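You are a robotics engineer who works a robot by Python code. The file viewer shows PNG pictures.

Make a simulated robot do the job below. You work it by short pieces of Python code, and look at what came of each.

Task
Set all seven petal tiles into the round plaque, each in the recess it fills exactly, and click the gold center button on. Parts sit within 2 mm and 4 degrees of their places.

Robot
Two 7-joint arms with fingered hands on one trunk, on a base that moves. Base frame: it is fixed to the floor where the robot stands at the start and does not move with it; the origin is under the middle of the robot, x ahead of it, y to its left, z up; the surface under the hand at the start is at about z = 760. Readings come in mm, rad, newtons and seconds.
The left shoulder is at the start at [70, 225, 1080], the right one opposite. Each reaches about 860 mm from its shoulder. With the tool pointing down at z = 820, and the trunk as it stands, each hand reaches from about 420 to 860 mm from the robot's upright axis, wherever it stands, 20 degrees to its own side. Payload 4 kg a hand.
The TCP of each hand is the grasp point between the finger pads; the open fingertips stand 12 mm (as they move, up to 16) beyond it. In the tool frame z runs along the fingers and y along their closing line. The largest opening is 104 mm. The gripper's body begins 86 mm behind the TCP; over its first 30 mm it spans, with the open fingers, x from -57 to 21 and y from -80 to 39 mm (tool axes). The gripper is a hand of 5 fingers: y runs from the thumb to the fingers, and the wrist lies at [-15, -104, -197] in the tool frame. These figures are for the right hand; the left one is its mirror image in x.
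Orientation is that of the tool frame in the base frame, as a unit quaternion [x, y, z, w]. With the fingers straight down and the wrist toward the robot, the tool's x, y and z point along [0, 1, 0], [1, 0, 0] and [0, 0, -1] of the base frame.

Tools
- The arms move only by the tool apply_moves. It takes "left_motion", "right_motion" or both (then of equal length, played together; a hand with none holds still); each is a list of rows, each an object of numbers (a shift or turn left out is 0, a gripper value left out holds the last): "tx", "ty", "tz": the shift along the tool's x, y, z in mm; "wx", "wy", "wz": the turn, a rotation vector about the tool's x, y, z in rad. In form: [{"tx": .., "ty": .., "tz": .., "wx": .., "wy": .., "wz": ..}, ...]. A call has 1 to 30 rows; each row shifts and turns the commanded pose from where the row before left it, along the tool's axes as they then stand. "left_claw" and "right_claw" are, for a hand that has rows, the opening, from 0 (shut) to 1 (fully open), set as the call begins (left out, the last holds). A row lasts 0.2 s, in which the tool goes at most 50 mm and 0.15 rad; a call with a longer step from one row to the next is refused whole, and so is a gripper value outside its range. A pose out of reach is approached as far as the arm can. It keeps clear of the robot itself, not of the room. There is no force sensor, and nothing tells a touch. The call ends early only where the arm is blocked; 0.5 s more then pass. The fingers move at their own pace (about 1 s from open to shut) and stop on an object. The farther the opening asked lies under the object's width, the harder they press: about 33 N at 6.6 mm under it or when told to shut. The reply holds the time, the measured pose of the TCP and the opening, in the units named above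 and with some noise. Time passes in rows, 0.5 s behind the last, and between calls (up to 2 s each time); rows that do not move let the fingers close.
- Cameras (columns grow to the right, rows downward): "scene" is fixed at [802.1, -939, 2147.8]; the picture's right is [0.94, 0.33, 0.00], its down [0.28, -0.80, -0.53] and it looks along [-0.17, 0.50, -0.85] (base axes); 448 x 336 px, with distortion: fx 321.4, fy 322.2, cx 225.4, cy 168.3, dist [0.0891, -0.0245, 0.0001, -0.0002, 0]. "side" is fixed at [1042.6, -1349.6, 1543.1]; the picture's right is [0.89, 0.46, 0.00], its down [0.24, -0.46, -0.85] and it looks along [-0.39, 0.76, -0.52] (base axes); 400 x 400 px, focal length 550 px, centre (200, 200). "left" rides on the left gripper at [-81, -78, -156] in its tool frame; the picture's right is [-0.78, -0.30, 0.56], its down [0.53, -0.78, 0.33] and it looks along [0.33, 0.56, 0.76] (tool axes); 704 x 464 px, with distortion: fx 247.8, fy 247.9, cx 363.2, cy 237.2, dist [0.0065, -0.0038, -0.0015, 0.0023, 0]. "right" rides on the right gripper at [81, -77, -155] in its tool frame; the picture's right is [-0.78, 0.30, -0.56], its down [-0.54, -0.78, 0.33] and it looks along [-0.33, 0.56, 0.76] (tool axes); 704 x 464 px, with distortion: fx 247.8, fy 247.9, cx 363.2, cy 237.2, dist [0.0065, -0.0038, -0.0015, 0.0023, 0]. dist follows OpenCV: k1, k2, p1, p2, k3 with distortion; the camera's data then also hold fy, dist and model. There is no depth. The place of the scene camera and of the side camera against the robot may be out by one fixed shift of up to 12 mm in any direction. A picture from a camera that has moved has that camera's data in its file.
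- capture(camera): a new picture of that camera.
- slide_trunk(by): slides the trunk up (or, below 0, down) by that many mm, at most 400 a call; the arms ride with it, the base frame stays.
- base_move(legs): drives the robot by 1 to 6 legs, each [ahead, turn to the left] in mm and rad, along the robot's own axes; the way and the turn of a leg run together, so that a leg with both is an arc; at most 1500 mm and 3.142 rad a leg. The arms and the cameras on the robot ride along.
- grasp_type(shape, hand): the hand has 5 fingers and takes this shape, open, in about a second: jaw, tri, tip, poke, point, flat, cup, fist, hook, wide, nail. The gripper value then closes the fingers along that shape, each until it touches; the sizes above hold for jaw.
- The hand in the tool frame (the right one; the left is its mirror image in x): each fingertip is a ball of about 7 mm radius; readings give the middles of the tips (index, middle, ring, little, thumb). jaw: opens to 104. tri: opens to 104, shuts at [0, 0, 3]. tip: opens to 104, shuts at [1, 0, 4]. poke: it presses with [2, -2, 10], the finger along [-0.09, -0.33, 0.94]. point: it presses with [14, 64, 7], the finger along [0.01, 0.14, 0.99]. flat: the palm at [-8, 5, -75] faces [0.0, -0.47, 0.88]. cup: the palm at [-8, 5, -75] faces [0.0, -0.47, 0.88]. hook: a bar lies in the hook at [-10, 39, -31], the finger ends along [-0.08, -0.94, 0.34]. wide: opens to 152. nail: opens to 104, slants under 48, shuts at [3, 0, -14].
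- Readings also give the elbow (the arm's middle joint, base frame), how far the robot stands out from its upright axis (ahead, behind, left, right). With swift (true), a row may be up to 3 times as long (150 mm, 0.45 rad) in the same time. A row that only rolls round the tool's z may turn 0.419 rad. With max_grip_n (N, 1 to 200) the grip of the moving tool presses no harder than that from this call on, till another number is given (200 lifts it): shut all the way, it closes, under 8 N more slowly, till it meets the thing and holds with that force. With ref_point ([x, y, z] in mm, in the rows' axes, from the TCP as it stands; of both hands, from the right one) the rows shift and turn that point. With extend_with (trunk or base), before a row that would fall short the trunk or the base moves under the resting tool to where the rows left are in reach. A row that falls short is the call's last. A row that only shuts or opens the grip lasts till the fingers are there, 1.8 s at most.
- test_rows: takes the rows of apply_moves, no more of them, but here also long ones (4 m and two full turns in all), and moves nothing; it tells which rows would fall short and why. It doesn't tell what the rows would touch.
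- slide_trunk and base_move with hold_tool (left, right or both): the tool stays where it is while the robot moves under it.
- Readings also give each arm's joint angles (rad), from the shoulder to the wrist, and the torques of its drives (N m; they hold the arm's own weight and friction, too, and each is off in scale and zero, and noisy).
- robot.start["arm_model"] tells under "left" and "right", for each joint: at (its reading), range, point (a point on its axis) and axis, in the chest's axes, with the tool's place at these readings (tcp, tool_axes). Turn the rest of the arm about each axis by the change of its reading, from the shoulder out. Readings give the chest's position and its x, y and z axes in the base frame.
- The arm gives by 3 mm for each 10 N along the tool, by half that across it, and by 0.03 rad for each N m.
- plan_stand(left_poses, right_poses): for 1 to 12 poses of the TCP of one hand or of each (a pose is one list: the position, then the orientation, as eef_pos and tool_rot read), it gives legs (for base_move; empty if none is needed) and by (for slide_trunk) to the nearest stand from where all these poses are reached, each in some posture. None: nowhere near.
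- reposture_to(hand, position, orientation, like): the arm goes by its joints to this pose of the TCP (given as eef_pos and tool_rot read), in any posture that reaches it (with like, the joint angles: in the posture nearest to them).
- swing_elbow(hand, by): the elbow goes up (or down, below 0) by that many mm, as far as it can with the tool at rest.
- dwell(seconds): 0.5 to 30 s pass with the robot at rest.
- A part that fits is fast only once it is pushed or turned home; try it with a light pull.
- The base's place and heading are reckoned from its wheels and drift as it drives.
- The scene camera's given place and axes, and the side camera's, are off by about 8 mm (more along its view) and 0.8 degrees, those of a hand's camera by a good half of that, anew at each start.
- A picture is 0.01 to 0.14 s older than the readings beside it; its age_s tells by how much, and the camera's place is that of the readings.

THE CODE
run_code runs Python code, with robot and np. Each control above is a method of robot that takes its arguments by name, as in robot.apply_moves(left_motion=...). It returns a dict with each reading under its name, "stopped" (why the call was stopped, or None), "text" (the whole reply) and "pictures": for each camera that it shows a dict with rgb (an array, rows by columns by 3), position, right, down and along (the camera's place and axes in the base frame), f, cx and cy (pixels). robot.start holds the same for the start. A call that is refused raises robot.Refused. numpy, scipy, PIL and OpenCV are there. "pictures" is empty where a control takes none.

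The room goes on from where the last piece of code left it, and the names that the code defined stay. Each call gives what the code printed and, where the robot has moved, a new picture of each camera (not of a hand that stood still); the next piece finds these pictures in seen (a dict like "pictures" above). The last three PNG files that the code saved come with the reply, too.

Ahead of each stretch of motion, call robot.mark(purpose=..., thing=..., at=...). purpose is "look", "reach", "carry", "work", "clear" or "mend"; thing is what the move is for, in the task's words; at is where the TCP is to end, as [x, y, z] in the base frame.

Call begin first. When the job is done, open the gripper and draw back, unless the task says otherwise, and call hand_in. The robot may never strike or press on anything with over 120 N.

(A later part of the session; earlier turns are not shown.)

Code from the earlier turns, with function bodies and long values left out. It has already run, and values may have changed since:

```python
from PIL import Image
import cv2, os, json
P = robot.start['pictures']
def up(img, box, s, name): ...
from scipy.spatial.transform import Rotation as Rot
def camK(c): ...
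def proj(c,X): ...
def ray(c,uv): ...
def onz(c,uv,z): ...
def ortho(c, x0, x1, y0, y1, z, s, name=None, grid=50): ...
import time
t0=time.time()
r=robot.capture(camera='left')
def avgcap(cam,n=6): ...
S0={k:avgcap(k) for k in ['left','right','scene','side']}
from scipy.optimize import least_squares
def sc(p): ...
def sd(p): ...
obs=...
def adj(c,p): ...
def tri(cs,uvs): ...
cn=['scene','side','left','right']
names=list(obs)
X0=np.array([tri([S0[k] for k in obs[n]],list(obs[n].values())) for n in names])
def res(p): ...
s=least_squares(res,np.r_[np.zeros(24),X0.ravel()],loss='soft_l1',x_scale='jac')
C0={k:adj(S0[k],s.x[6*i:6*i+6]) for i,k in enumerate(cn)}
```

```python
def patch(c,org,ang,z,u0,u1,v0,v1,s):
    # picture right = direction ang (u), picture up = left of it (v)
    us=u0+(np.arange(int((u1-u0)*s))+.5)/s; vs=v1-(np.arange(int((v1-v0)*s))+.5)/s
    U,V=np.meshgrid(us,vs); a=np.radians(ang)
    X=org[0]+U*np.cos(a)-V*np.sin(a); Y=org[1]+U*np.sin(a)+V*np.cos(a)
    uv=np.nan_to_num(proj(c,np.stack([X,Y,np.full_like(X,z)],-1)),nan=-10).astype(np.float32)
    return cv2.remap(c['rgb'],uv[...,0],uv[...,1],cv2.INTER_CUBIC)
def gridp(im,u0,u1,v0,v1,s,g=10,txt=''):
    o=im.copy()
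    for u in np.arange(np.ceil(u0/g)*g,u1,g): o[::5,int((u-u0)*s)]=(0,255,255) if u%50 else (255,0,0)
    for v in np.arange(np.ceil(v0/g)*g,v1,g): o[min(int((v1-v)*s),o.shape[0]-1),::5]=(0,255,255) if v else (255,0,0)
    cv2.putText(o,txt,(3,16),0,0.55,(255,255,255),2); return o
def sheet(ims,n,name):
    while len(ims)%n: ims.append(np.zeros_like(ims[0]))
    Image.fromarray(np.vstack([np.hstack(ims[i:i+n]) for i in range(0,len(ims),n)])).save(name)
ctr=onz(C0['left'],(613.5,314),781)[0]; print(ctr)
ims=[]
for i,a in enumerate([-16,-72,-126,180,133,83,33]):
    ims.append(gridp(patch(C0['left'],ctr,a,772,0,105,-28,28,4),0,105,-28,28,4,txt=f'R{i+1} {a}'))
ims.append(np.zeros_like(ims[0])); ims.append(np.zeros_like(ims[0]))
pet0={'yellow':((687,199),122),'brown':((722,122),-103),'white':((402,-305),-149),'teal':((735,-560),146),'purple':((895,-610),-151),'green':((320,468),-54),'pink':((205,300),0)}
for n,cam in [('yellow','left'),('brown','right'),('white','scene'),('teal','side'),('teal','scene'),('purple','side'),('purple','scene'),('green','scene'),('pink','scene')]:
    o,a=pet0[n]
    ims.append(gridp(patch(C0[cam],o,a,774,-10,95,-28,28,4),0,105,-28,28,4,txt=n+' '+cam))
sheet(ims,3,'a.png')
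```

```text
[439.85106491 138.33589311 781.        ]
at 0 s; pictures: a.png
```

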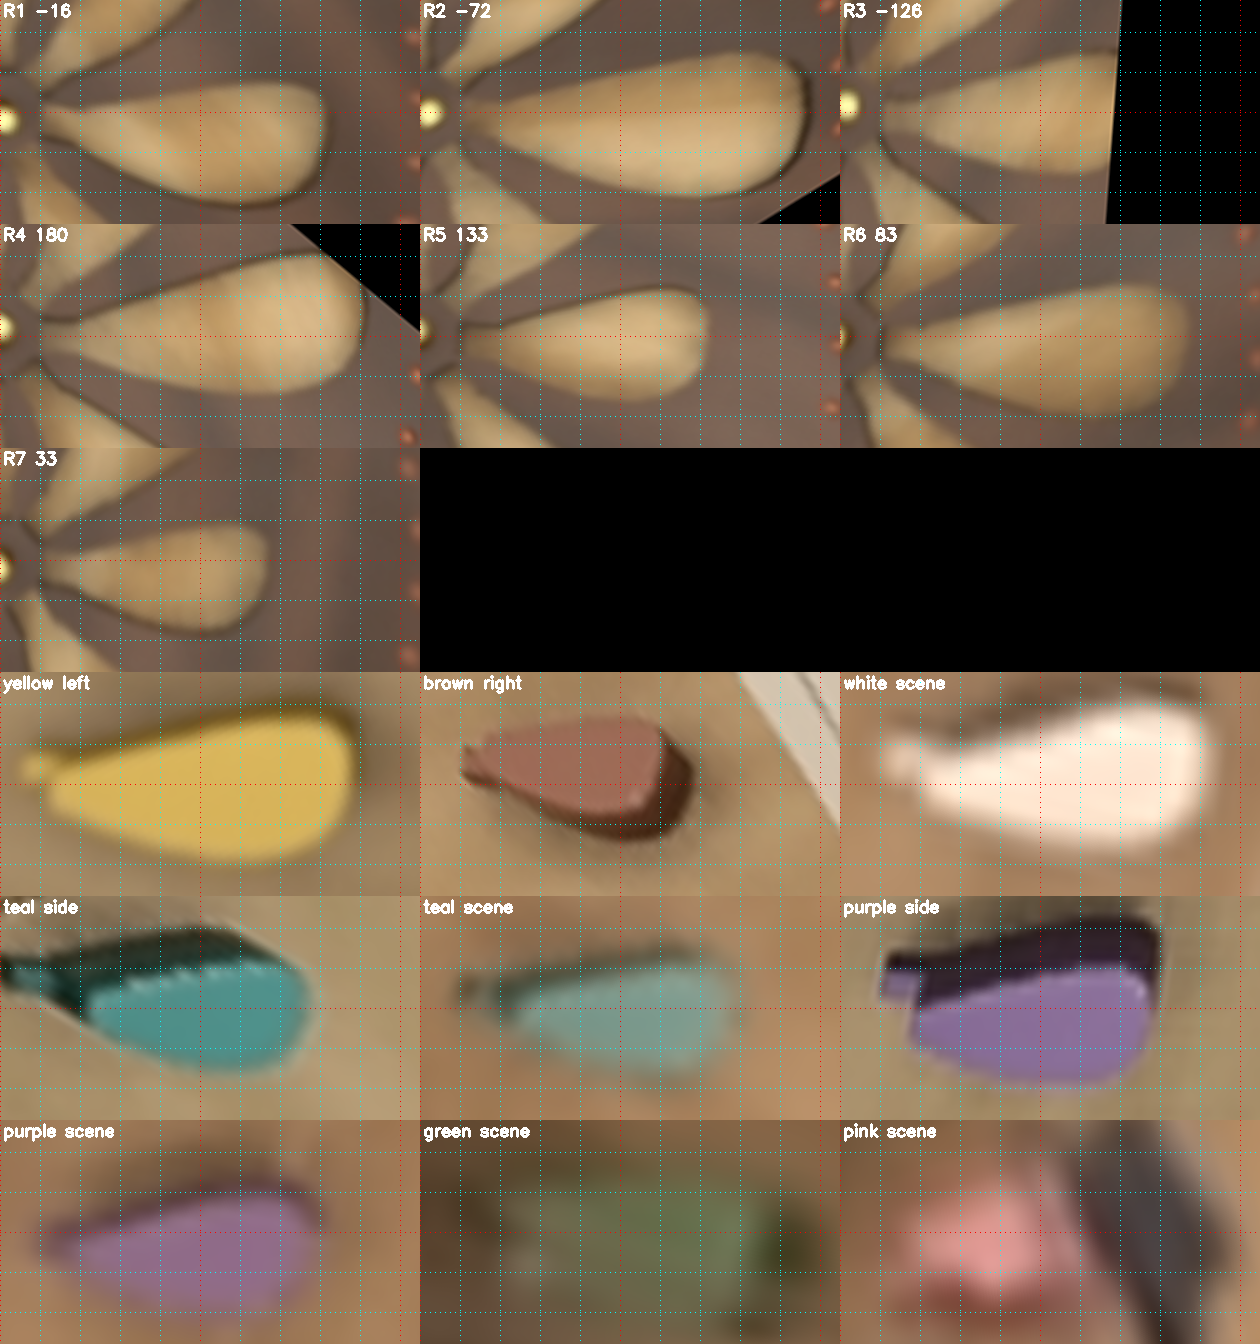

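```python
AM=robot.start['arm_model']
ST={k:v for k,v in robot.start.items() if k not in('pictures','arm_model')}
def Rtool(psi,ty=0,tx=0):
    a=np.radians(psi); y=np.array([np.cos(a),np.sin(a),0]); z=np.array([0,0,-1.]); x=np.cross(y,z)
    return np.c_[x,y,z]@Rot.from_euler('YX',[ty,tx],degrees=True).as_matrix()
def pose(h,st=None):
    st=st or ST
    return np.array(st[h+'_eef_pos'],float),Rot.from_quat(st[h+'_tool_rot']).as_matrix()
def rows_from(p,R,poses):
    rows=[]
    for q,Q in poses:
        t=R.T@(np.asarray(q,float)-p); w=Rot.from_matrix(R.T@Q).as_rotvec()
        rows.append(dict(tx=float(t[0]),ty=float(t[1]),tz=float(t[2]),wx=float(w[0]),wy=float(w[1]),wz=float(w[2]))); p=np.asarray(q,float);R=Q
    return rows
def rodr(a,t):
    K=np.array([[0,-a[2],a[1]],[a[2],0,-a[0]],[-a[1],a[0],0]]); return np.eye(3)+np.sin(t)*K+(1-np.cos(t))*K@K
def fk(h,q):
    m=AM[h]; R=np.eye(3); t=np.zeros(3); pts=[];axs=[]
    for i in range(7):
        a=np.array(m['axis'][i]); a=a/np.linalg.norm(a); p=np.array(m['point'][i])
        pts.append(R@p+t); axs.append(R@a)
        Ri=rodr(a,q[i]-m['at'][i]); t=R@(p-Ri@p)+t; R=R@Ri
    return R@np.array(m['tcp'])+t, R@np.array(m['tool_axes']).T, np.array(pts), np.array(axs)
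def test(h,poses):
    p,R=pose(h)
    r=robot.test_rows(**{h+'_motion':rows_from(p,R,poses)}); return r
r=test('left',[((658,245,860),Rtool(32)),((658,245,772),Rtool(32)),((658,245,850),Rtool(32)),((560,150,850),Rtool(115)),((463,67,850),Rtool(198)),((463,67,780),Rtool(198))]); print(r)
r=test('left',[((658,245,860),Rtool(32)),((658,245,772),Rtool(32)),((658,245,850),Rtool(32)),((560,150,850),Rtool(-65)),((463,67,850),Rtool(-162)),((463,67,780),Rtool(-162))]); print(r)
print(robot.plan_stand(right_poses=[[858,-628,770]+list(Rot.from_matrix(Rtool(-61)).as_quat()),[495,122,780]+list(Rot.from_matrix(Rtool(74)).as_quat())]))
import inspect
print([m for m in dir(robot) if not m.startswith('_')])
up(S0['scene']['rgb'],(90,20,290,230),5,'a.png')
up(S0['side']['rgb'],(0,0,330,300),3.5,'b.png')
```

```text
{'stopped': None, 'text': 'left hand would fall short: row 5, 6 (row 5: joint 3, 7 at its end (1 is at the shoulder); short by 99.0 mm and 1.117 rad; another posture of the arm reaches the last pose; with extend_with the robot looks for a place from which the rows are in reach)\nleft fingertips at the last pose, as now bent (base frame): [[406.0, 55.0, 777.0], [411.0, 38.0, 776.0], [415.0, 22.0, 780.0], [422.0, 9.0, 799.0], [519.0, 85.0, 778.0]]', 'left hand would fall short': 'row 5, 6 (row 5: joint 3, 7 at its end (1 is at the shoulder); short by 99.0 mm and 1.117 rad; another posture of the arm reaches the last pose; with extend_with the robot looks for a place from which the rows are in reach)', 'left fingertips at the last pose, as now bent (base frame)': [[406.0, 55.0, 777.0], [411.0, 38.0, 776.0], [415.0, 22.0, 780.0], [422.0, 9.0, 799.0], [519.0, 85.0, 778.0]], 'pictures': {}}
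{'stopped': None, 'text': 'every row is in reach\nleft fingertips at the last pose, as now bent (base frame): [[406.0, 55.0, 777.0], [411.0, 38.0, 776.0], [415.0, 22.0, 780.0], [422.0, 9.0, 799.0], [519.0, 85.0, 778.0]]', 'every row is in reach': '', 'left fingertips at the last pose, as now bent (base frame)': [[406.0, 55.0, 777.0], [411.0, 38.0, 776.0], [415.0, 22.0, 780.0], [422.0, 9.0, 799.0], [519.0, 85.0, 778.0]], 'pictures': {}}
{'stopped': None, 'text': 'legs: [[0.0, -0.588], [270.4, 0.0], [0.0, 0.85]]\nby: 0.0', 'legs': [[0.0, -0.588], [270.4, 0.0], [0.0, 0.85]], 'by': 0.0, 'pictures': {}}
['Refused', 'start']
at 0 s; pictures: scene, side, a.png, b.png
```

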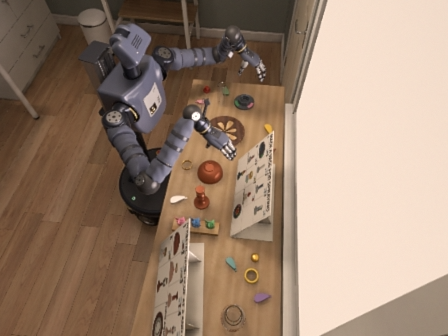

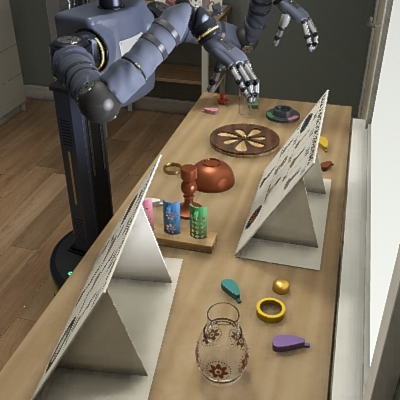

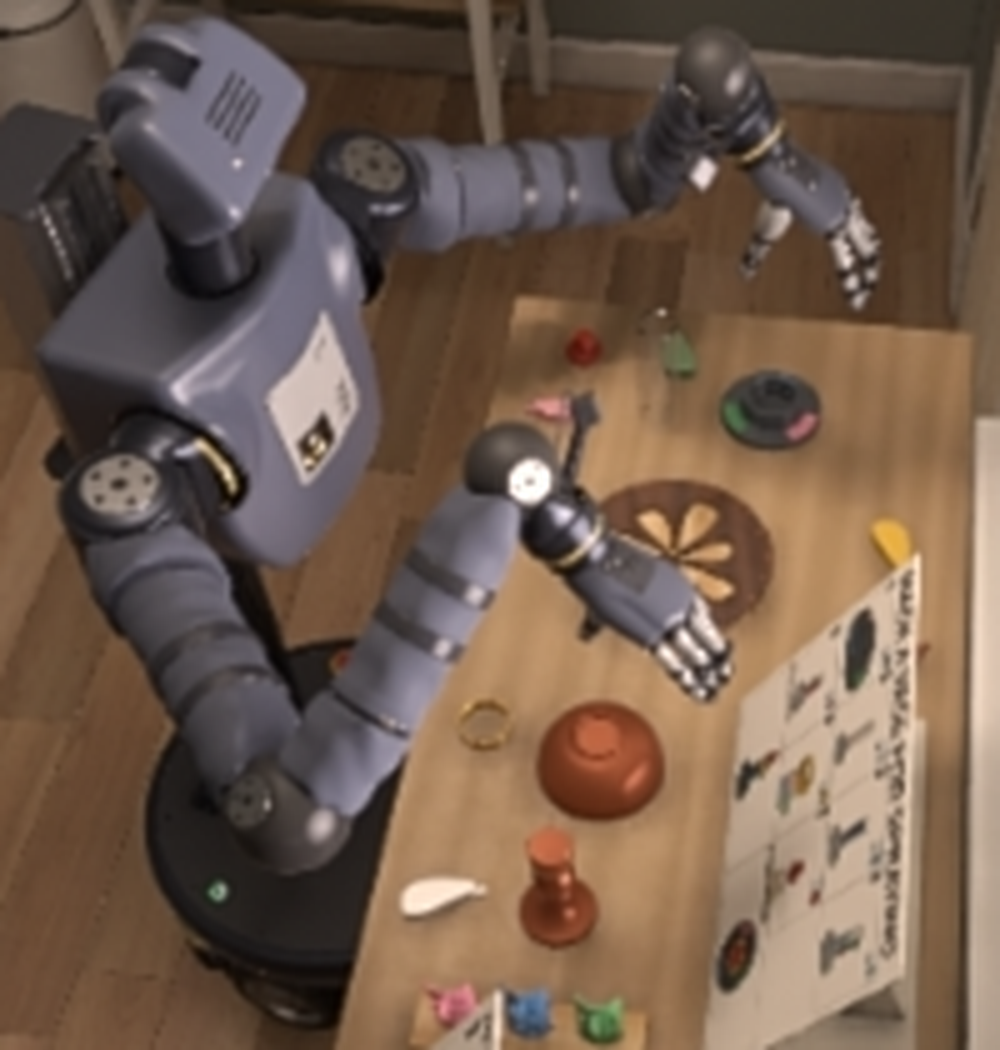

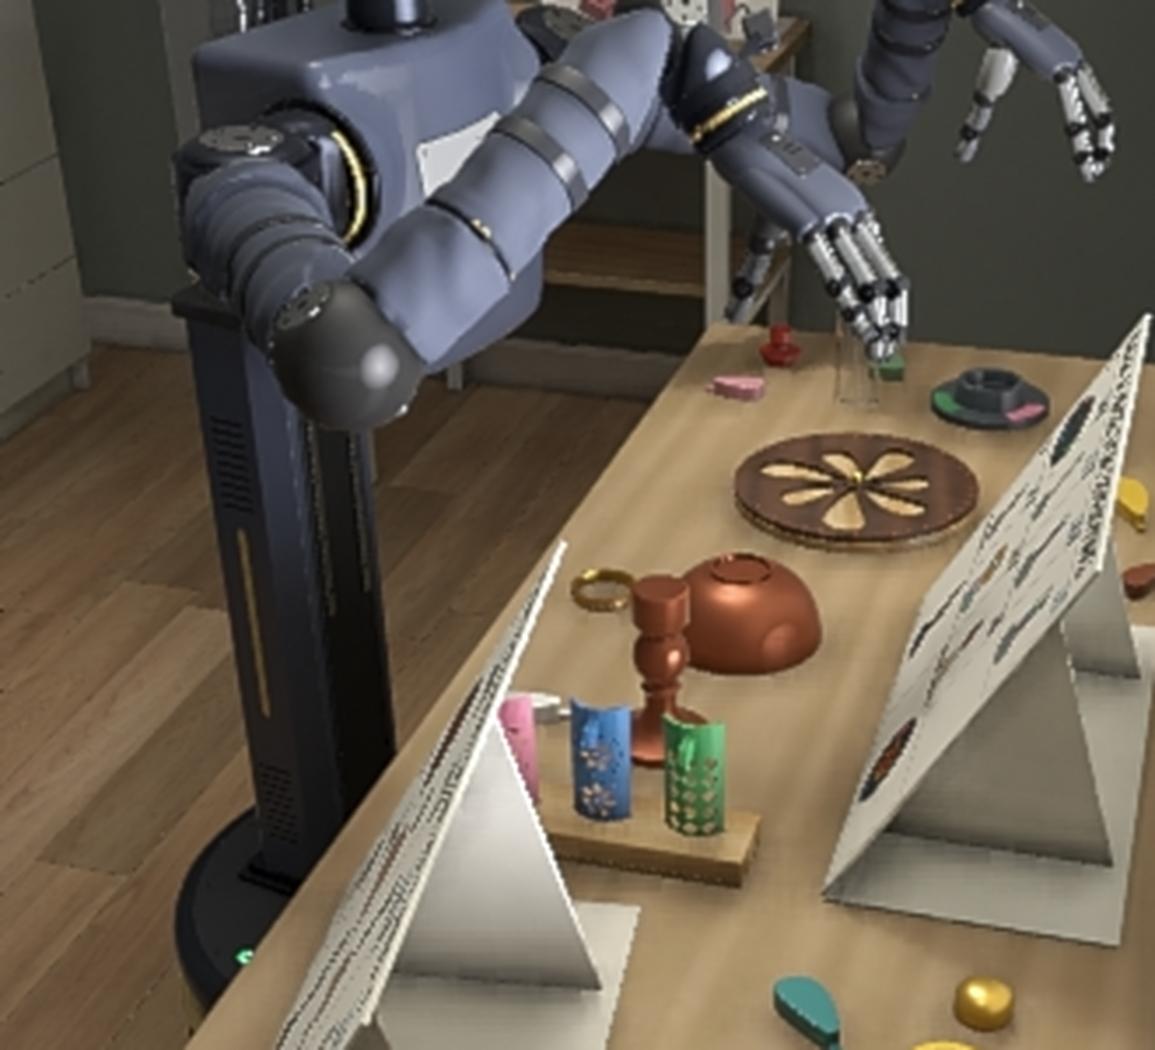

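```python
LOG=[]
def keep(r,tag=''):
    global ST
    ST={k:v for k,v in r.items() if k not in('pictures',)}
    LOG.append((tag,ST)); return r
robot.mark(purpose='reach',thing='brown petal tile',at=[716,85,772])
r=keep(robot.grasp_type(shape='tip',hand='left'),'shape'); print(r['text'])
```

```text
t: 0.9
left_eef_pos: [512.8, 303.5, 1041.4]
left_tool_rot: [0.707, 0.708, -0.001, -0.001]
left_grip_width: 103.2
left_shape: tip
left_fingertips: [[-0.9, 57.6, 2.6], [9.0, -4.7, -43.2], [25.1, -7.0, -50.5], [35.7, -8.7, -54.5], [0.1, -59.5, 2.2]]
left_joint angles: [1.1, 0.819, -0.339, 1.979, 1.005, -2.009, 0.585]
left_joint torques: [12.65, 3.13, 5.24, 1.22, -0.44, 0.65, 0.0]
left_elbow: [283.3, 464.2, 992.8]
right_eef_pos: [527.6, -183.3, 1051.9]
right_tool_rot: [0.708, 0.706, 0.0, 0.0]
right_grip_width: 103.6
right_shape: jaw
right_fingertips: [[6.5, 58.9, 2.9], [-10.5, 58.4, 4.0], [-28.1, 58.8, 0.0], [-42.7, 56.8, -18.5], [0.1, -58.8, 2.4]]
right_joint angles: [1.527, 0.754, -0.944, 1.951, 1.152, -1.84, 0.984]
right_joint torques: [13.45, -0.41, 6.03, -1.0, -0.62, 0.42, 0.16]
right_elbow: [323.9, -438.0, 1080.6]
trunk travel left (down, up): [-575.0, 365.0]
robot x, y, heading: [3.1, 1.1, 0.003]
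stands out: [603.0, 270.0, 542.0, 517.0]
chest position: [0.6, 0.9, 1079.7]
chest axes: [[1.0, 0.0, -0.0001], [0.0, 1.0, 0.0], [0.0001, 0.0, 1.0]]
at 1 s; pictures: scene, side
```

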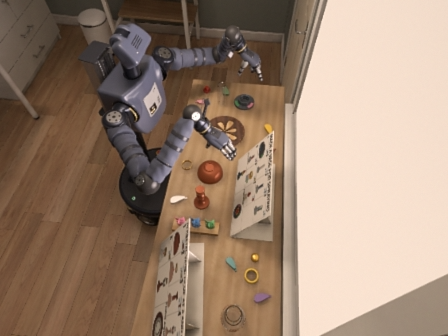

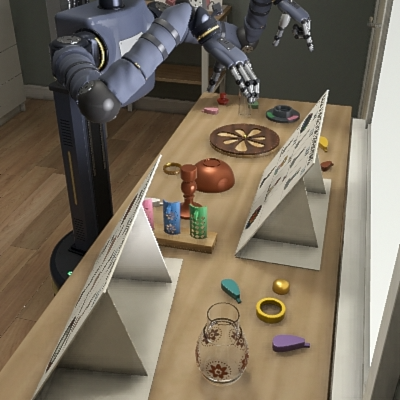

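```python
S1={k:avgcap(k,8) for k in ['left','scene','side']}
def upg(img,box,s,name,g=10,gain=1.0):
    im=np.array(Image.fromarray(img).crop(box).resize((int((box[2]-box[0])*s),int((box[3]-box[1])*s)),Image.BICUBIC))
    im=np.clip((im.astype(float)-im.mean())*gain+max(im.mean(),110),0,255).astype(np.uint8) if gain!=1 else im
    if g:
        for u in range(-(-box[0]//g)*g,box[2],g):
            x=int((u-box[0]+.5)*s); im[:8,x]=255; im[::12,x]=(0,255,255); cv2.putText(im,str(u),(x+2,18),0,0.4,(255,255,255),1)
        for v in range(-(-box[1]//g)*g,box[3],g):
            y=int((v-box[1]+.5)*s); im[y,:8]=255; im[y,::12]=(0,255,255); cv2.putText(im,str(v),(2,y-2),0,0.4,(255,255,255),1)
    if name: Image.fromarray(im).save(name)
    return im
upg(S1['scene']['rgb'],(188,72,248,122),18,'a.png',gain=1.8)
upg(S1['side']['rgb'],(195,70,275,130),14,'b.png',gain=1.8)
upg(S1['left']['rgb'],(220,150,540,464),3.5,'c.png',g=20,gain=1.3)
```

```text
at 1 s; pictures: a.png, b.png, c.png
```

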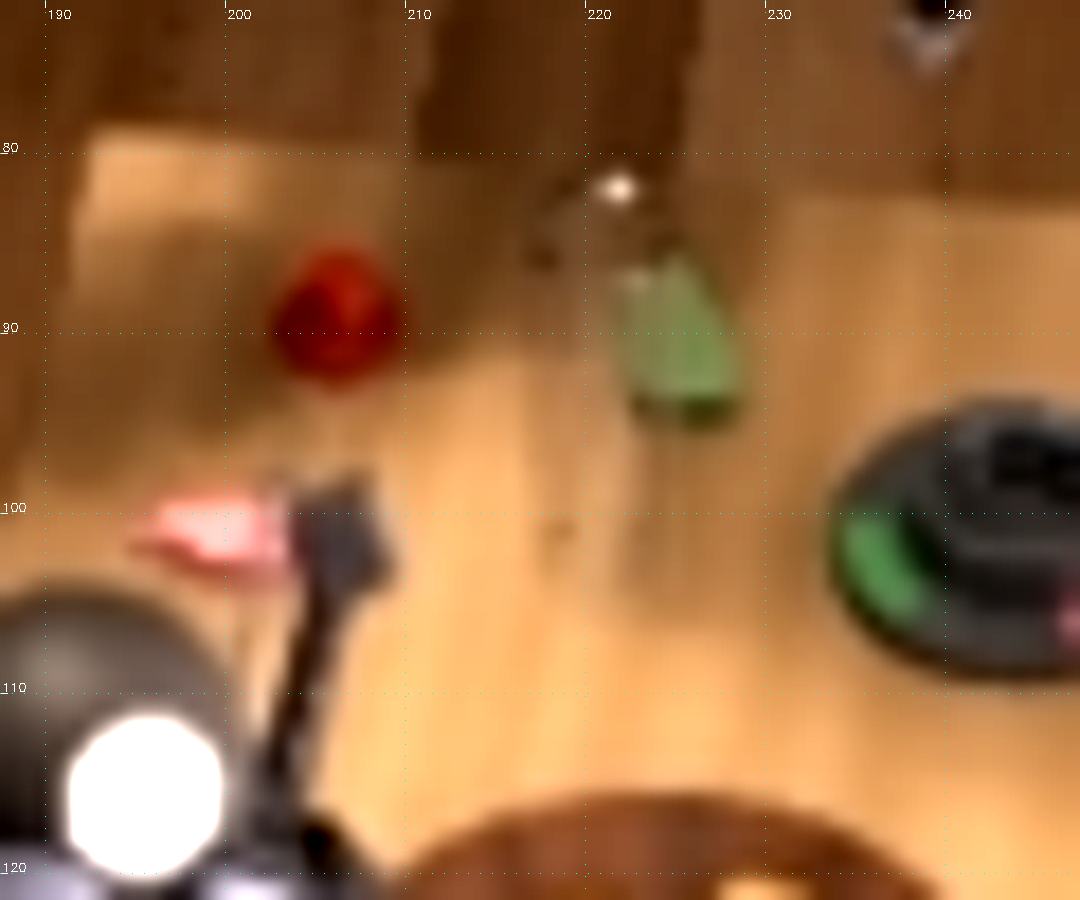

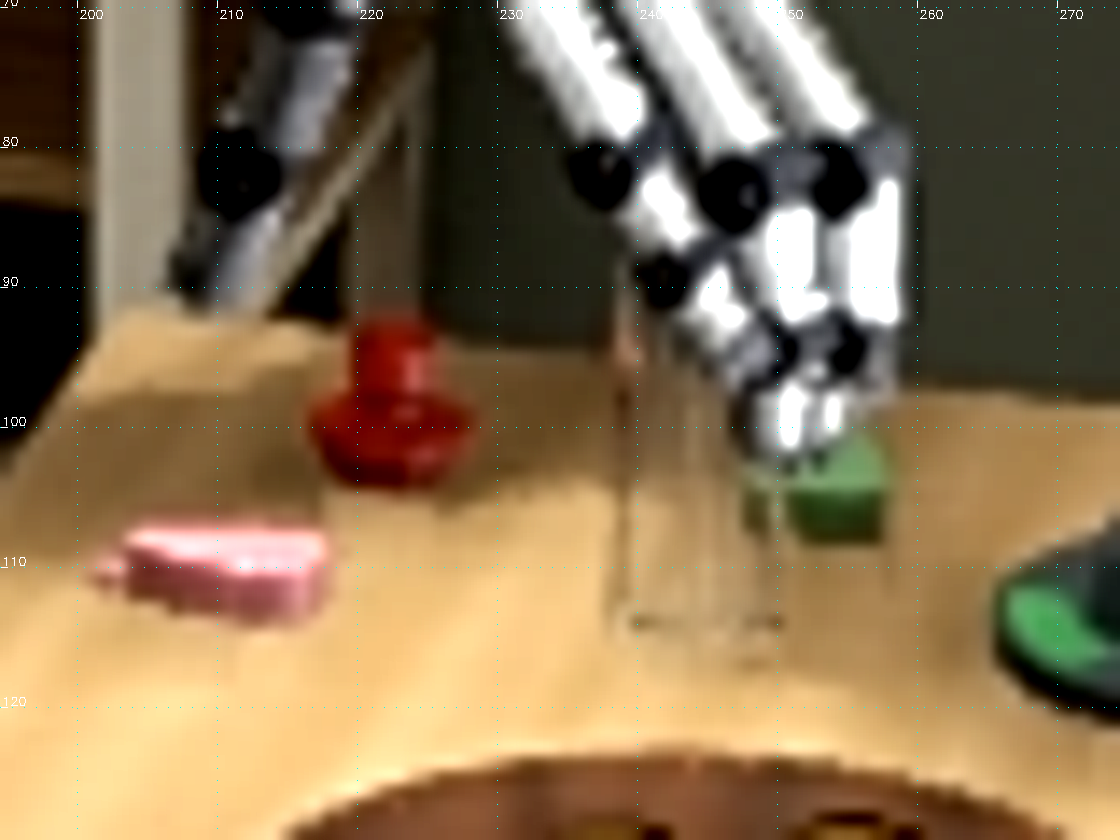

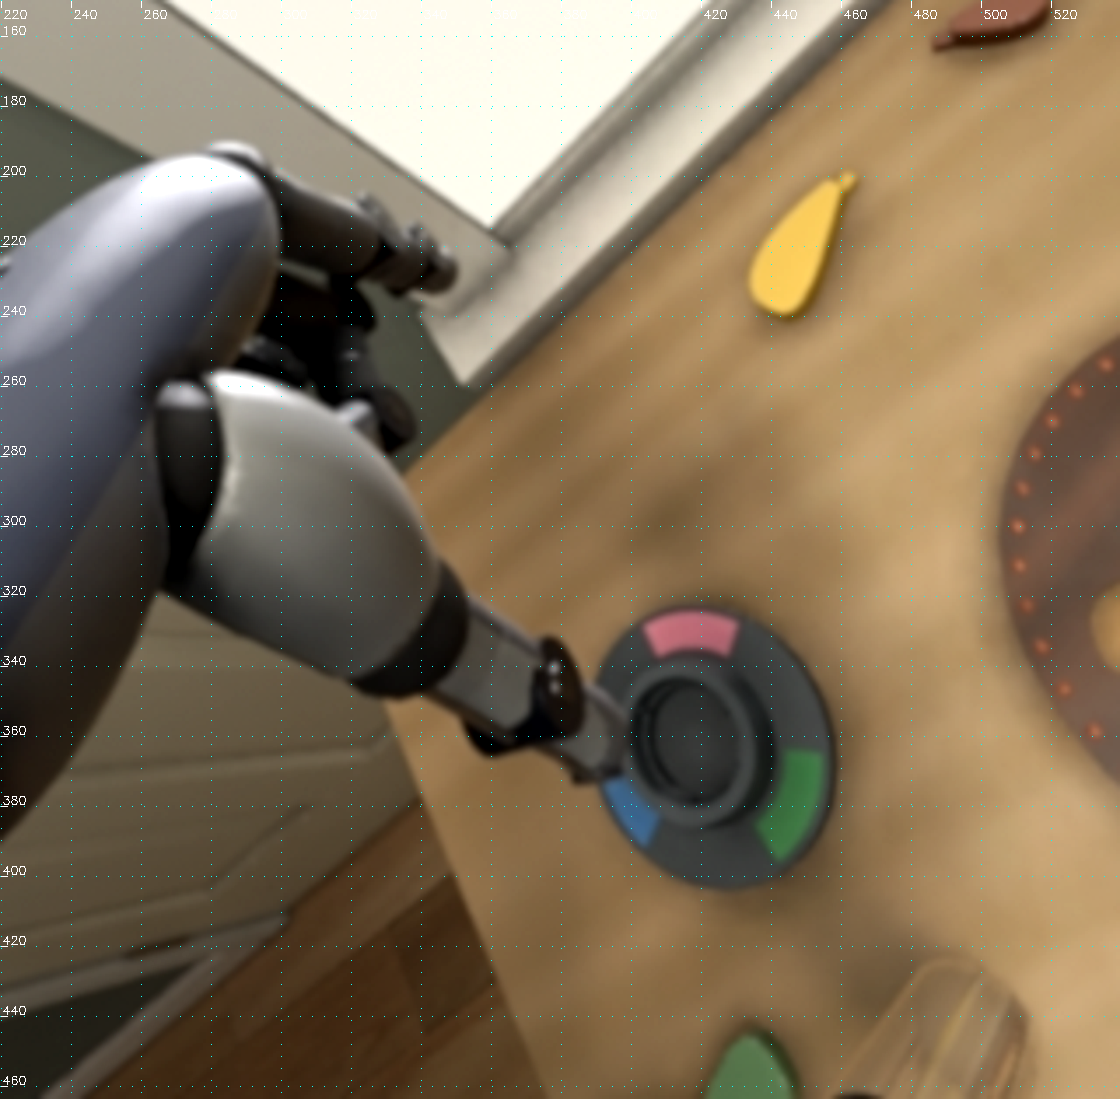

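```python
b=onz(C0['side'],(244.5,114),762)[0]; print(b, onz(C0['left'],(492,442),762))
for z in (880,900,920): print(z,onz(C0['scene'],(220.7,84.8),z))
for uv in [(201,110.5)]: print('pink tab',onz(C0['side'],uv,766), onz(C0['scene'],(195,101.7),766))
print('pink end',onz(C0['side'],(218,108.3),775))
print('green',onz(C0['scene'],(225,86),775),onz(C0['scene'],(226,93.3),775),onz(C0['left'],(435,445),775))
for n,uv in dict(g=(198.5,221),b=(171.5,217)).items(): print(n,onz(C0['side'],(uv[0],uv[1]+15),778))
print(tri([C0['scene'],C0['side']],[sc((352,805)),sd((394,583))]),tri([C0['scene'],C0['side']],[sc((281,797)),sd((286,565))]),tri([C0['scene'],C0['side']],[sc((203,792)),sd((185,558))]))
# obstacles: signed distance functions
def d_seg(X,a,b):
    a=np.array(a,float);b=np.array(b,float); t=np.clip((X-a)@(b-a)/((b-a)@(b-a)),0,1); return np.linalg.norm(X-a-t[:,None]*(b-a),axis=1)
def d_rect(X,o,u,v):
    o,u,v=map(lambda a:np.array(a,float),(o,u,v)); v=v-u*(v@u)/(u@u)
    a=np.clip((X-o)@u/(u@u),0,1); b=np.clip((X-o)@v/(v@v),0,1)
    return np.linalg.norm(X-o-a[:,None]*u-b[:,None]*v,axis=1)
def d_cyl(X,c,r,z):
    a=np.hypot(X[:,0]-c[0],X[:,1]-c[1])-r; b=X[:,2]-z
    return np.where((a<0)&(b<0),np.maximum(a,b),np.hypot(np.maximum(a,0),np.maximum(b,0)))
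OBS={
'card1':lambda X:d_rect(X,(569,-14,760),(91,-405,0),(146,30,264))-2,
'card1s':lambda X:np.minimum(d_seg(X,(815,-315,760),(770,-325,965)),d_seg(X,(762,-65,760),(715,-72,965)))-2,
'card2':lambda X:d_rect(X,(378,-542,760),(124,-432,0),(143,41,263))-2,
'card2s':lambda X:d_seg(X,(578,-570,760),(505,-590,965))-2,
'glass':lambda X:d_cyl(X,(349,333),21,905),
'candle':lambda X:np.minimum(d_cyl(X,(476,-302),19,884),d_cyl(X,(476,-302),38,780)),
'bowl':lambda X:d_cyl(X,(456,-136),62,819),
'stenc':lambda X:np.min([d_cyl(X,c,24,868) for c in [(440,-437),(505,-418),(567,-405)]],0),
'vase':lambda X:np.minimum(d_cyl(X,(774,-734),26,897),d_cyl(X,(774,-734),48,850)),
'red':lambda X:d_cyl(X,(241,387),22,803),
'holder':lambda X:d_cyl(X,(474,388),60,791),
'wall':lambda X:815-(X[:,0]*.975+X[:,1]*.222),
}
def hand_spheres(h,w=45):
    m=1 if h=='right' else -1
    S=[(0,w/2+7,3,7),(0,-w/2-7,3,7),(2,w/2+16,-20,9),(4,w/2+20,-45,10),(5,30,-75,14),
       (0,-w/2-14,-20,10),(0,-w/2-20,-45,13),(0,-42,-75,20),(-5,-45,-100,24),
       (-12,25,-35,11),(-29,22,-42,11),(-46,15,-50,11),(-12,0,-48,9),(-30,0,-55,9),(-12,28,-70,14),(-30,25,-75,14),(-45,18,-80,13),
       (0,0,-100,22),(-35,0,-100,22),(0,-30,-115,24),(-33,-30,-115,24),(-15,-55,-135,38),(-15,-75,-160,42),(-15,-104,-197,47),
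       (85,-82,-163,24),(55,-85,-165,9),(35,-85,-165,9)]
    S=np.array(S,float); S[:,0]*=m; return S
def clear_hand(h,p,R,w=45):
    S=hand_spheres(h,w); X=np.asarray(p)+S[:,:3]@R.T
    d={k:(f(X)-S[:,3]).min() for k,f in OBS.items()}; k=min(d,key=d.get); return round(float(d[k])),k
for n,(p,phi) in dict(brown=((716,85),-103),yellow=((656,248),122),green=((350,425),-50),pink=((243,301),0),white=((355,-333),-149),teal=((692,-531),146),purple=((850,-633),-151)).items():
    for h in ['left','right']:
        for s in (90,-90):
            psi=(phi+s+180)%360-180
            print(n,h,psi,[(t,)+clear_hand(h,p+(772,),Rtool(psi,t)) for t in (-20,-10,0,10,20)])
```

```text
[351.7950045  337.75825329 762.        ] [[356.49462635 342.60305232 762.        ]]
880 [[342.71762189 355.47366158 880.        ]]
900 [[349.98353576 335.17313446 900.        ]]
920 [[357.24944963 314.87260733 920.        ]]
pink tab [[205.34363713 284.92653633 766.        ]] [[205.7423091  289.31876222 766.        ]]
pink end [[259.47514825 312.10166915 775.        ]]
green [[332.41624763 461.09653228 775.        ]] [[357.80993174 405.61027539 775.        ]] [[371.56999549 415.76784789 775.        ]]
g [[ 561.71217743 -414.15760296  778.        ]]
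b [[ 497.43641389 -429.69715838  778.        ]]
[ 568.52978646 -426.46105857  872.35721059] [ 508.32743409 -440.81298938  874.60932061] [ 444.86438669 -453.83858442  867.88668019]
brown left -13 [(-20, 38, 'wall'), (-10, 34, 'card1'), (0, 19, 'card1'), (10, 14, 'card1'), (20, 13, 'card1')]
brown left 167 [(-20, -10, 'wall'), (-10, -24, 'wall'), (0, -37, 'wall'), (10, -51, 'wall'), (20, -66, 'wall')]
brown right -13 [(-20, 41, 'wall'), (-10, 45, 'wall'), (0, 38, 'card1'), (10, 16, 'card1'), (20, -5, 'card1')]
brown right 167 [(-20, -19, 'wall'), (-10, -34, 'wall'), (0, -49, 'wall'), (10, -64, 'wall'), (20, -78, 'wall')]
yellow left -148 [(-20, -52, 'wall'), (-10, -41, 'wall'), (0, -30, 'wall'), (10, -18, 'wall'), (20, -7, 'wall')]
yellow left 32 [(-20, 74, 'wall'), (-10, 71, 'wall'), (0, 69, 'wall'), (10, 66, 'wall'), (20, 60, 'card1')]
yellow right -148 [(-20, -42, 'wall'), (-10, -31, 'wall'), (0, -20, 'wall'), (10, -9, 'wall'), (20, 2, 'wall')]
yellow right 32 [(-20, 76, 'wall'), (-10, 74, 'wall'), (0, 72, 'wall'), (10, 69, 'wall'), (20, 65, 'wall')]
green left 40 [(-20, 34, 'glass'), (-10, 19, 'glass'), (0, 7, 'glass'), (10, 2, 'glass'), (20, -21, 'glass')]
green left -140 [(-20, 3, 'glass'), (-10, 9, 'glass'), (0, 15, 'glass'), (10, 24, 'glass'), (20, 31, 'glass')]
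green right 40 [(-20, 37, 'red'), (-10, 20, 'glass'), (0, -4, 'glass'), (10, -27, 'glass'), (20, -48, 'glass')]
green right -140 [(-20, 15, 'glass'), (-10, 25, 'glass'), (0, 36, 'glass'), (10, 44, 'glass'), (20, 41, 'red')]
pink left 90 [(-20, 16, 'red'), (-10, 16, 'red'), (0, 16, 'red'), (10, 17, 'red'), (20, 18, 'red')]
pink left -90 [(-20, -9, 'glass'), (-10, 9, 'glass'), (0, 13, 'red'), (10, 13, 'red'), (20, 13, 'red')]
pink right 90 [(-20, 17, 'red'), (-10, 16, 'red'), (0, 16, 'red'), (10, 16, 'glass'), (20, 5, 'glass')]
pink right -90 [(-20, 13, 'glass'), (-10, 8, 'glass'), (0, 13, 'red'), (10, 13, 'red'), (20, 13, 'red')]
white left -59 [(-20, 21, 'candle'), (-10, 32, 'candle'), (0, 45, 'candle'), (10, 56, 'candle'), (20, 64, 'stenc')]
white left 121 [(-20, 53, 'stenc'), (-10, 43, 'stenc'), (0, 35, 'stenc'), (10, 20, 'candle'), (20, 8, 'candle')]
white right -59 [(-20, 52, 'candle'), (-10, 57, 'stenc'), (0, 58, 'stenc'), (10, 59, 'stenc'), (20, 62, 'stenc')]
white right 121 [(-20, 40, 'stenc'), (-10, 33, 'stenc'), (0, 29, 'stenc'), (10, 24, 'candle'), (20, 7, 'candle')]
teal left -124 [(-20, 41, 'card1'), (-10, 32, 'card1'), (0, 11, 'card1'), (10, 3, 'card1'), (20, 11, 'card1')]
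teal left 56 [(-20, 7, 'card2s'), (-10, 19, 'card2'), (0, 36, 'card2'), (10, 34, 'vase'), (20, 11, 'vase')]
teal right -124 [(-20, 35, 'card1'), (-10, 13, 'card1'), (0, 4, 'card1'), (10, 9, 'card1'), (20, 22, 'card1')]
teal right 56 [(-20, 18, 'card2'), (-10, 30, 'card2s'), (0, 40, 'card2s'), (10, 60, 'card2s'), (20, 47, 'vase')]
purple left -61 [(-20, 30, 'wall'), (-10, 53, 'wall'), (0, 51, 'vase'), (10, 38, 'vase'), (20, 26, 'vase')]
purple left 119 [(-20, -9, 'vase'), (-10, 11, 'vase'), (0, -2, 'wall'), (10, -28, 'wall'), (20, -50, 'wall')]
purple right -61 [(-20, -5, 'wall'), (-10, 18, 'wall'), (0, 17, 'vase'), (10, 5, 'vase'), (20, -4, 'vase')]
purple right 119 [(-20, -13, 'vase'), (-10, -3, 'vase'), (0, 18, 'vase'), (10, 4, 'wall'), (20, -27, 'wall')]
at 1 s; pictures: none, as the robot has not moved
```

```python
OBS['glass']=lambda X:d_cyl(X,(353,338),21,902)
OBS['stenc']=lambda X:np.min([d_cyl(X,c,24,875) for c in [(443,-447),(505,-433),(566,-420)]],0)
def ik(h,p,R,q0,chest=(0.6,0.9,1079.7),hd=0,elb=None,w=0.02):
    Rc=Rot.from_euler('z',hd,degrees=True).as_matrix(); pc=Rc.T@(np.asarray(p,float)-chest); Rr=Rc.T@R
    lo,hi=np.array(AM[h]['range']).T; q=np.array(q0,float)
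    for it in range(60):
        t,Q,pts,axs=fk(h,q)
        e=np.r_[(pc-t)/300,Rot.from_matrix(Rr@Q.T).as_rotvec()]
        J=np.r_[np.cross(axs,t-pts).T/300,axs.T]
        if np.abs(e).max()<1e-4: break
        dq=J.T@np.linalg.solve(J@J.T+1e-4*np.eye(6),e); dq*=min(1,0.3/np.abs(dq).max()); q=q+dq
    return q,np.abs(e).max(),pts@Rc.T+chest
def interp(poses,n=10):
    out=[]
    for (a,A),(b,B) in zip(poses[:-1],poses[1:]):
        w=Rot.from_matrix(A.T@B).as_rotvec()
        for s in np.arange(1,n+1)/n: out.append((np.array(a)*(1-s)+np.array(b)*s,A@Rot.from_rotvec(w*s).as_matrix()))
    return out
def selfmotion(h,p,R,q0,chest=(0.6,0.9,1079.7),hd=0,n=120,st=0.06):
    out=[]; q,e,pts=ik(h,p,R,q0,chest,hd); prev=None
    for sg in (1,-1):
        qq=q.copy(); prev=None; L=[]
        for i in range(n//2):
            t,Q,pt,axs=fk(h,qq); J=np.r_[np.cross(axs,t-pt).T/300,axs.T]; nv=np.linalg.svd(J)[2][-1]
            if prev is None: nv=nv*np.sign(nv[2])*sg
            elif nv@prev<0: nv=-nv
            prev=nv; qq,e,pts=ik(h,p,R,qq+st*nv,chest,hd); L.append((qq.copy(),pts))
        out=L if sg==1 else L[::-1]+out
    return out
def clear_arm(pts):
    s,e,w=pts[1],pts[3],pts[5]; t=np.linspace(0,1,12)[:,None]
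    X=np.r_[s+(e-s)*t,e+(w-e)*t]; r=np.r_[np.full(12,58),np.linspace(58,45,12)]
    d={k:(f(X)-r).min() for k,f in OBS.items()}; d['table']=(X[:,2]-760-r).min(); k=min(d,key=d.get); return round(float(d[k])),k
seq={'pink':((243,303),-70,(402,178),43,0),'brown':((716,85),-13,(484,166),123,-10),'yellow':((656,248),32,(463,67),-162,0),'green':((352,422),-148,(448,203),-7,10)}
allp=[]
for n,(a,pa,b,pb,t) in seq.items():
    m=((a[0]+b[0])/2,(a[1]+b[1])/2,860)
    ps=[(a+(860,),Rtool(pa,t)),(a+(772,),Rtool(pa,t)),(m,Rtool((pa+pb)/2,t)),(b+(780,),Rtool(pb,t))]
    allp+=ps
    print(n,test('left',ps)['text'].split('\n')[0])
print(test('left',allp[:8])['text'].split('\n')[0])
q=np.array(ST['left_joint angles']); 
path=interp([pose('left')]+allp,10)
for i,(p,R) in enumerate(path):
    q,e,pts=ik('left',p,R,q)
    if i%20==19:
        lo,hi=np.array(AM['left']['range']).T
        sm=[(qq,pt) for qq,pt in selfmotion('left',p,R,q) if (qq>lo).all() and (qq<hi).all()]
        print(i,p,q.round(2),pts[3].round(),'|',len(sm),[(pt[3].round().tolist(),clear_arm(pt)) for qq,pt in sm[::max(1,len(sm)//3)]])
```

```text
pink left hand would fall short: row 3, 4 (row 3: joint 4 at its end (1 is at the shoulder); short by 103.0 mm and 0.75 rad; another posture of the arm reaches the last pose; with extend_with the robot looks for a place from which the rows are in reach)
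brown left hand would fall short: row 4 (row 4: joint 6, 7 at its end (1 is at the shoulder); short by 54.0 mm and 0.436 rad; another posture of the arm reaches the last pose; with extend_with the robot looks for a place from which the rows are in reach)
yellow every row is in reach
green every row is in reach
left hand would fall short: row 3, 4, 5, 8 (row 3: joint 4 at its end (1 is at the shoulder); short by 103.0 mm and 0.75 rad; another posture of the arm reaches the last pose; with extend_with the robot looks for a place from which the rows are in reach)
19 [243. 303. 772.] [-0.43  0.41  0.69  2.43  1.39 -1.91 -0.99] [-38. 370. 803.] | 24 [([-67.0, 516.0, 1001.0], (99, 'glass')), ([-78.0, 479.0, 926.0], (99, 'glass')), ([-65.0, 421.0, 850.0], (32, 'table'))]
39 [402. 178. 780.] [ 0.18  0.14 -0.52  2.34 -0.49 -2.16  0.93] [146. 261. 760.] | 27 [([357.0, 381.0, 1137.0], (118, 'glass')), ([340.0, 416.0, 1060.0], (75, 'glass')), ([110.0, 186.0, 754.0], (-64, 'table'))]
59 [716.  85. 772.] [ 0.87  0.02 -0.29  1.07  0.37 -1.25  0.09] [334. 227. 881.] | 77 [([393.0, 270.0, 1136.0], (108, 'card1')), ([379.0, 334.0, 1029.0], (68, 'glass')), ([344.0, 273.0, 901.0], (-14, 'glass')), ([324.0, 115.0, 899.0], (81, 'table'))]
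79 [484. 166. 780.] [ 0.51 -0.29 -0.24  1.6  -0.99 -2.4   1.91] [242. 127. 815.] | 0 []
99 [656. 248. 772.] [ 0.66  0.13 -0.22  1.47 -0.17 -1.6   0.67] [287. 266. 833.] | 78 [([366.0, 341.0, 1171.0], (147, 'glass')), ([332.0, 414.0, 1006.0], (43, 'glass')), ([294.0, 318.0, 854.0], (-35, 'glass'))]
119 [463.  67. 780.] [ 0.87  0.15 -0.7   1.34  1.33 -2.21 -1.8 ] [331. 262. 880.] | 41 [([388.0, 253.0, 1167.0], (85, 'card1')), ([390.0, 310.0, 1097.0], (85, 'card1')), ([377.0, 328.0, 1010.0], (50, 'glass')), ([352.0, 304.0, 925.0], (-31, 'glass'))]
139 [352. 422. 772.] [ 0.2   0.92  0.05  1.66  1.56 -2.25 -2.3 ] [130. 490. 890.] | 53 [([158.0, 543.0, 1109.0], (122, 'glass')), ([141.0, 549.0, 1067.0], (120, 'glass')), ([131.0, 548.0, 1034.0], (118, 'glass')), ([122.0, 529.0, 959.0], (109, 'glass'))]
159 [448. 203. 780.] [ 0.18  0.33 -0.3   2.32  0.08 -1.79  0.23] [146. 326. 774.] | 80 [([307.0, 440.0, 1167.0], (87, 'glass')), ([246.0, 492.0, 992.0], (38, 'glass')), ([170.0, 399.0, 816.0], (-13, 'red')), ([122.0, 114.0, 773.0], (-45, 'table'))]
at 1 s; pictures: scene, side
```

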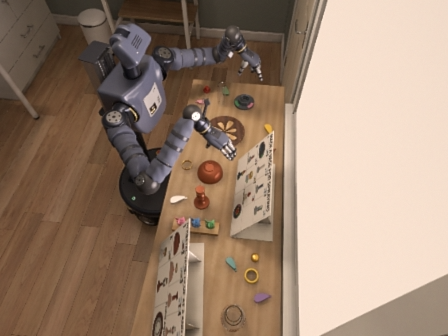

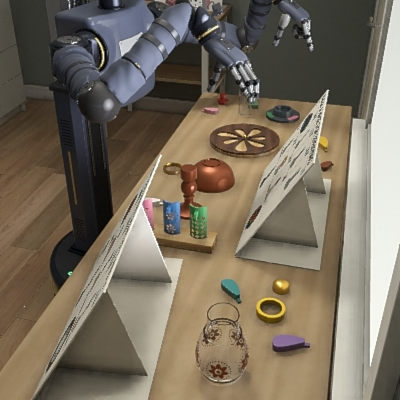

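```python
np.set_printoptions(suppress=True,precision=3,linewidth=160)
for h in ['left','right']:
    t,Q,pts,axs=fk(h,np.zeros(7)); print(h,t,'\n',Q,'\n',np.c_[pts,axs])
```

```text
left [  34.657  210.024 -860.261] 
 [[ 0.     0.799 -0.602]
 [ 1.     0.     0.   ]
 [ 0.    -0.602 -0.799]] 
 [[  69.8    155.       0.1      0.      -1.       0.   ]
 [  69.8    225.       0.1      1.       0.       0.   ]
 [  69.805  224.944  -98.852   -0.      -0.       1.   ]
 [  89.855  224.919 -329.868   -0.      -1.      -0.   ]
 [  69.837  225.    -429.086   -0.      -0.       1.   ]
 [  69.9    225.004 -639.888   -0.      -1.      -0.   ]
 [  69.911  224.999 -694.948   -0.      -0.       1.   ]]
right [  34.534 -210.051 -860.325] 
 [[ 0.     0.799 -0.602]
 [ 1.    -0.     0.   ]
 [ 0.    -0.602 -0.799]] 
 [[  69.8   -155.       0.1      0.      -1.       0.   ]
 [  69.8   -225.       0.1     -1.       0.      -0.   ]
 [  69.801 -225.043  -98.988    0.      -0.      -1.   ]
 [  89.805 -225.038 -329.944    0.      -1.       0.   ]
 [  69.82  -225.078 -429.136    0.      -0.      -1.   ]
 [  69.795 -225.021 -639.952   -0.      -1.      -0.   ]
 [  69.763 -225.063 -694.933    0.       0.      -1.   ]]
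at 1 s; pictures: none, as the robot has not moved
```

```python
Q0=np.array([[0,.7986,-.6018],[1,0,0],[0,-.6018,-.7986]])
LO,HI=np.array(AM['left']['range']).T
def Ry(a): c,s=np.cos(a),np.sin(a); return np.array([[c,0,s],[0,1,0],[-s,0,c]])
def Rz(a): c,s=np.cos(a),np.sin(a); return np.array([[c,-s,0],[s,c,0],[0,0,1]])
SW=np.radians(np.arange(-30,211,5.))
def aik(h,p,R,stand,sw=SW):
    # stand=(x,y,heading deg,shoulder z); sw: 0 = elbow down, 90 = out, 180 = up. returns q[n,2,7], elbow, shoulder, wrist
    m=1 if h=='left' else -1; Rc=Rz(np.radians(stand[2])); c=np.array([stand[0],stand[1],stand[3]],float)
    R7=Rc.T@R@Q0.T; S=np.array([69.8,225*m,0]); W=Rc.T@(np.asarray(p,float)-c)-R7@np.array([-35.2,-15*m,-220.3])
    d=W-S; L=np.linalg.norm(d); a=np.hypot(20,330); b=np.hypot(20,310)
    cs=(L*L-a*a-b*b)/(2*a*b)
    if abs(cs)>1: return None
    q4=np.arccos(cs)+np.arctan2(20,330)+np.arctan2(20,310)
    e0=np.array([20,0,-330.]); w0=e0+Ry(-q4)@np.array([-20,0,-310.])
    u0=w0/np.linalg.norm(w0); v0=e0-u0*(e0@u0); v0/=np.linalg.norm(v0); F0=np.c_[u0,v0,np.cross(u0,v0)]
    u=d/L; dn=np.array([0,0,-1.])+u*u[2]; dn/=np.linalg.norm(dn); out=np.cross(u,dn)*m
    v=np.cos(sw)[:,None]*dn+np.sin(sw)[:,None]*out
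    F=np.stack([np.broadcast_to(u,v.shape),v,np.cross(u,v)],-1); R3=F@F0.T
    E=S+R3@e0
    an=Rot.from_matrix(R3).as_euler('YXZ'); q1=-an[:,0]; q2=m*an[:,1]; q3=m*an[:,2]
    Rw=np.swapaxes(R3@Ry(-q4),1,2)@R7
    an=Rot.from_matrix(Rw).as_euler('ZYZ'); q5=m*an[:,0]; q6=-an[:,1]; q7=m*an[:,2]
    q=np.c_[q1,q2,q3,np.full_like(q1,q4),q5,q6,q7]
    return q,E@Rc.T+c,Rc@S+c,Rc@W+c
def arm_clear(S,E,W):
    t=np.linspace(0,1,10)[None,:,None]
    X=np.concatenate([S+(E[:,None]-S)*t,E[:,None]+(W-E[:,None])*t],1); r=np.r_[np.full(10,58),np.linspace(58,45,10)]
    Xf=X.reshape(-1,3); D=np.array([f(Xf) for f in OBS.values()]+[Xf[:,2]-760]).reshape(-1,len(E),20)-r
    D=D.min(2); return D.min(0),np.array(list(OBS)+['table'])[D.argmin(0)]
def rng(mask):
    s=np.degrees(SW); o=[];i=0
    while i<len(mask):
        if mask[i]:
            j=i
            while j+1<len(mask) and mask[j+1]: j+=1
            o.append((int(round(s[i])),int(round(s[j])))); i=j
        i+=1
    return o
def feas(h,p,R,stand,mg=0.05,cl=20):
    a=aik(h,p,R,stand)
    if a is None: return 'far'
    q,E,S,W=a; ok=((q>LO+mg)&(q<HI-mg)).all(1); c,k=arm_clear(S,E,W)
    return 'J',rng(ok),'C',rng(ok&(c>cl)),'q4 %.2f'%q[0,3]
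def swivel(h,st=None):
    st=st or ST; x,y,hd=st['robot x, y, heading']; c=st['chest position']
    ax=np.array(st['chest axes']); stand=(c[0],c[1],np.degrees(np.arctan2(ax[0,1],ax[0,0])),c[2])
    sw=np.radians(np.arange(-30,211,1.)); q,E,S,W=aik(h,*pose(h,st),stand,sw); i=np.linalg.norm(E-st[h+'_elbow'],axis=1).argmin()
    cl=arm_clear(S,E[i:i+1],W)
    return round(np.degrees(sw[i])),q[i],E[i],cl
print(swivel('left'),swivel('right'))
for z in (1080,1180,1230,1280):
    print('trunk',z)
    for n,(a,pa,b,pb,t) in seq.items():
        st=(0.6,0.9,0,z); m=((a[0]+b[0])/2,(a[1]+b[1])/2,830)
        print('  ',n,feas('left',a+(772,),Rtool(pa,t),st),feas('left',m,Rtool((pa+pb)/2,t),st),feas('left',b+(780,),Rtool(pb,t),st))
```

```text
(42, array([ 1.105,  0.818, -0.343,  1.979,  1.007, -2.012,  0.587]), array([284.883, 462.033, 992.877]), (array([92.932]), array(['glass'], dtype='<U6'))) (66, array([ 1.519,  0.751, -0.934,  1.952,  1.144, -1.846,  0.982]), array([ 322.888, -437.52 , 1078.453]), (array([152.094]), array(['card2'], dtype='<U6')))
trunk 1080
   pink ('J', [(35, 85), (155, 155), (175, 210)], 'C', [(50, 85), (155, 155), (175, 210)], 'q4 2.43') ('J', [], 'C', [], 'q4 2.73') ('J', [(-20, -10), (90, 135)], 'C', [(90, 135)], 'q4 2.34')
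   brown ('J', [(-30, 140)], 'C', [(-30, 15), (75, 140)], 'q4 1.07') ('J', [(-10, 5), (65, 145)], 'C', [(75, 145)], 'q4 1.66') ('J', [(100, 140)], 'C', [(100, 140)], 'q4 1.59')
   yellow ('J', [(-25, 135)], 'C', [(-25, -20), (80, 135)], 'q4 1.47') ('J', [(5, 130)], 'C', [(65, 130)], 'q4 1.66') ('J', [(60, 140)], 'C', [(80, 140)], 'q4 1.34')
   green ('J', [(75, 110), (210, 210)], 'C', [(75, 110), (210, 210)], 'q4 1.66') ('J', [(30, 95)], 'C', [(40, 95)], 'q4 2.13') ('J', [(-20, 125)], 'C', [(75, 125)], 'q4 2.32')
trunk 1180
   pink ('J', [(25, 100)], 'C', [(25, 100)], 'q4 2.24') ('J', [], 'C', [], 'q4 2.56') ('J', [(-25, 35), (60, 125)], 'C', [(-25, 35), (60, 125)], 'q4 2.17')
   brown ('J', [(-30, 140)], 'C', [(-30, 140)], 'q4 0.85') ('J', [(-15, 140)], 'C', [(-15, 30), (55, 140)], 'q4 1.56') ('J', [(90, 140)], 'C', [(90, 140)], 'q4 1.44')
   yellow ('J', [(-30, 135)], 'C', [(-30, 10), (60, 135)], 'q4 1.30') ('J', [(-30, 130)], 'C', [(-30, 0), (50, 130)], 'q4 1.55') ('J', [(50, 140)], 'C', [(50, 140)], 'q4 1.18')
   green ('J', [(70, 125)], 'C', [(70, 125)], 'q4 1.50') ('J', [(15, 110)], 'C', [(15, 110)], 'q4 2.02') ('J', [(-20, 125)], 'C', [(-20, 125)], 'q4 2.15')
trunk 1230
   pink ('J', [(15, 130)], 'C', [(15, 130)], 'q4 2.11') ('J', [(-10, 120)], 'C', [(-10, 120)], 'q4 2.43') ('J', [(-25, 125)], 'C', [(-25, 125)], 'q4 2.04')
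   brown ('J', [(-30, 140)], 'C', [(-30, 140)], 'q4 0.65') ('J', [(-15, 135)], 'C', [(-15, 135)], 'q4 1.46') ('J', [(90, 135)], 'C', [(90, 135)], 'q4 1.32')
   yellow ('J', [(-30, 135)], 'C', [(-30, 135)], 'q4 1.18') ('J', [(-30, 130)], 'C', [(-30, 130)], 'q4 1.47') ('J', [(40, 135)], 'C', [(40, 135)], 'q4 1.04')
   green ('J', [(60, 135)], 'C', [(60, 135)], 'q4 1.38') ('J', [(10, 120)], 'C', [(10, 120)], 'q4 1.93') ('J', [(-25, 125)], 'C', [(-25, 125)], 'q4 2.03')
trunk 1280
   pink ('J', [(5, 140)], 'C', [(5, 140)], 'q4 1.96') ('J', [(-10, 125)], 'C', [(-10, 125)], 'q4 2.29') ('J', [(-30, 125)], 'C', [(-30, 125)], 'q4 1.90')
   brown far ('J', [(-20, 135)], 'C', [(-20, 135)], 'q4 1.35') ('J', [(-20, -10), (100, 135)], 'C', [(-20, -10), (100, 135)], 'q4 1.16')
   yellow ('J', [(-30, 140)], 'C', [(-30, 140)], 'q4 1.01') ('J', [(-30, 130)], 'C', [(-30, 130)], 'q4 1.35') ('J', [(20, 135)], 'C', [(20, 135)], 'q4 0.86')
   green ('J', [(55, 140)], 'C', [(55, 140)], 'q4 1.23') ('J', [(-5, 130)], 'C', [(-5, 130)], 'q4 1.82') ('J', [(-25, 125)], 'C', [(-25, 125)], 'q4 1.89')
at 1 s; pictures: none, as the robot has not moved
```

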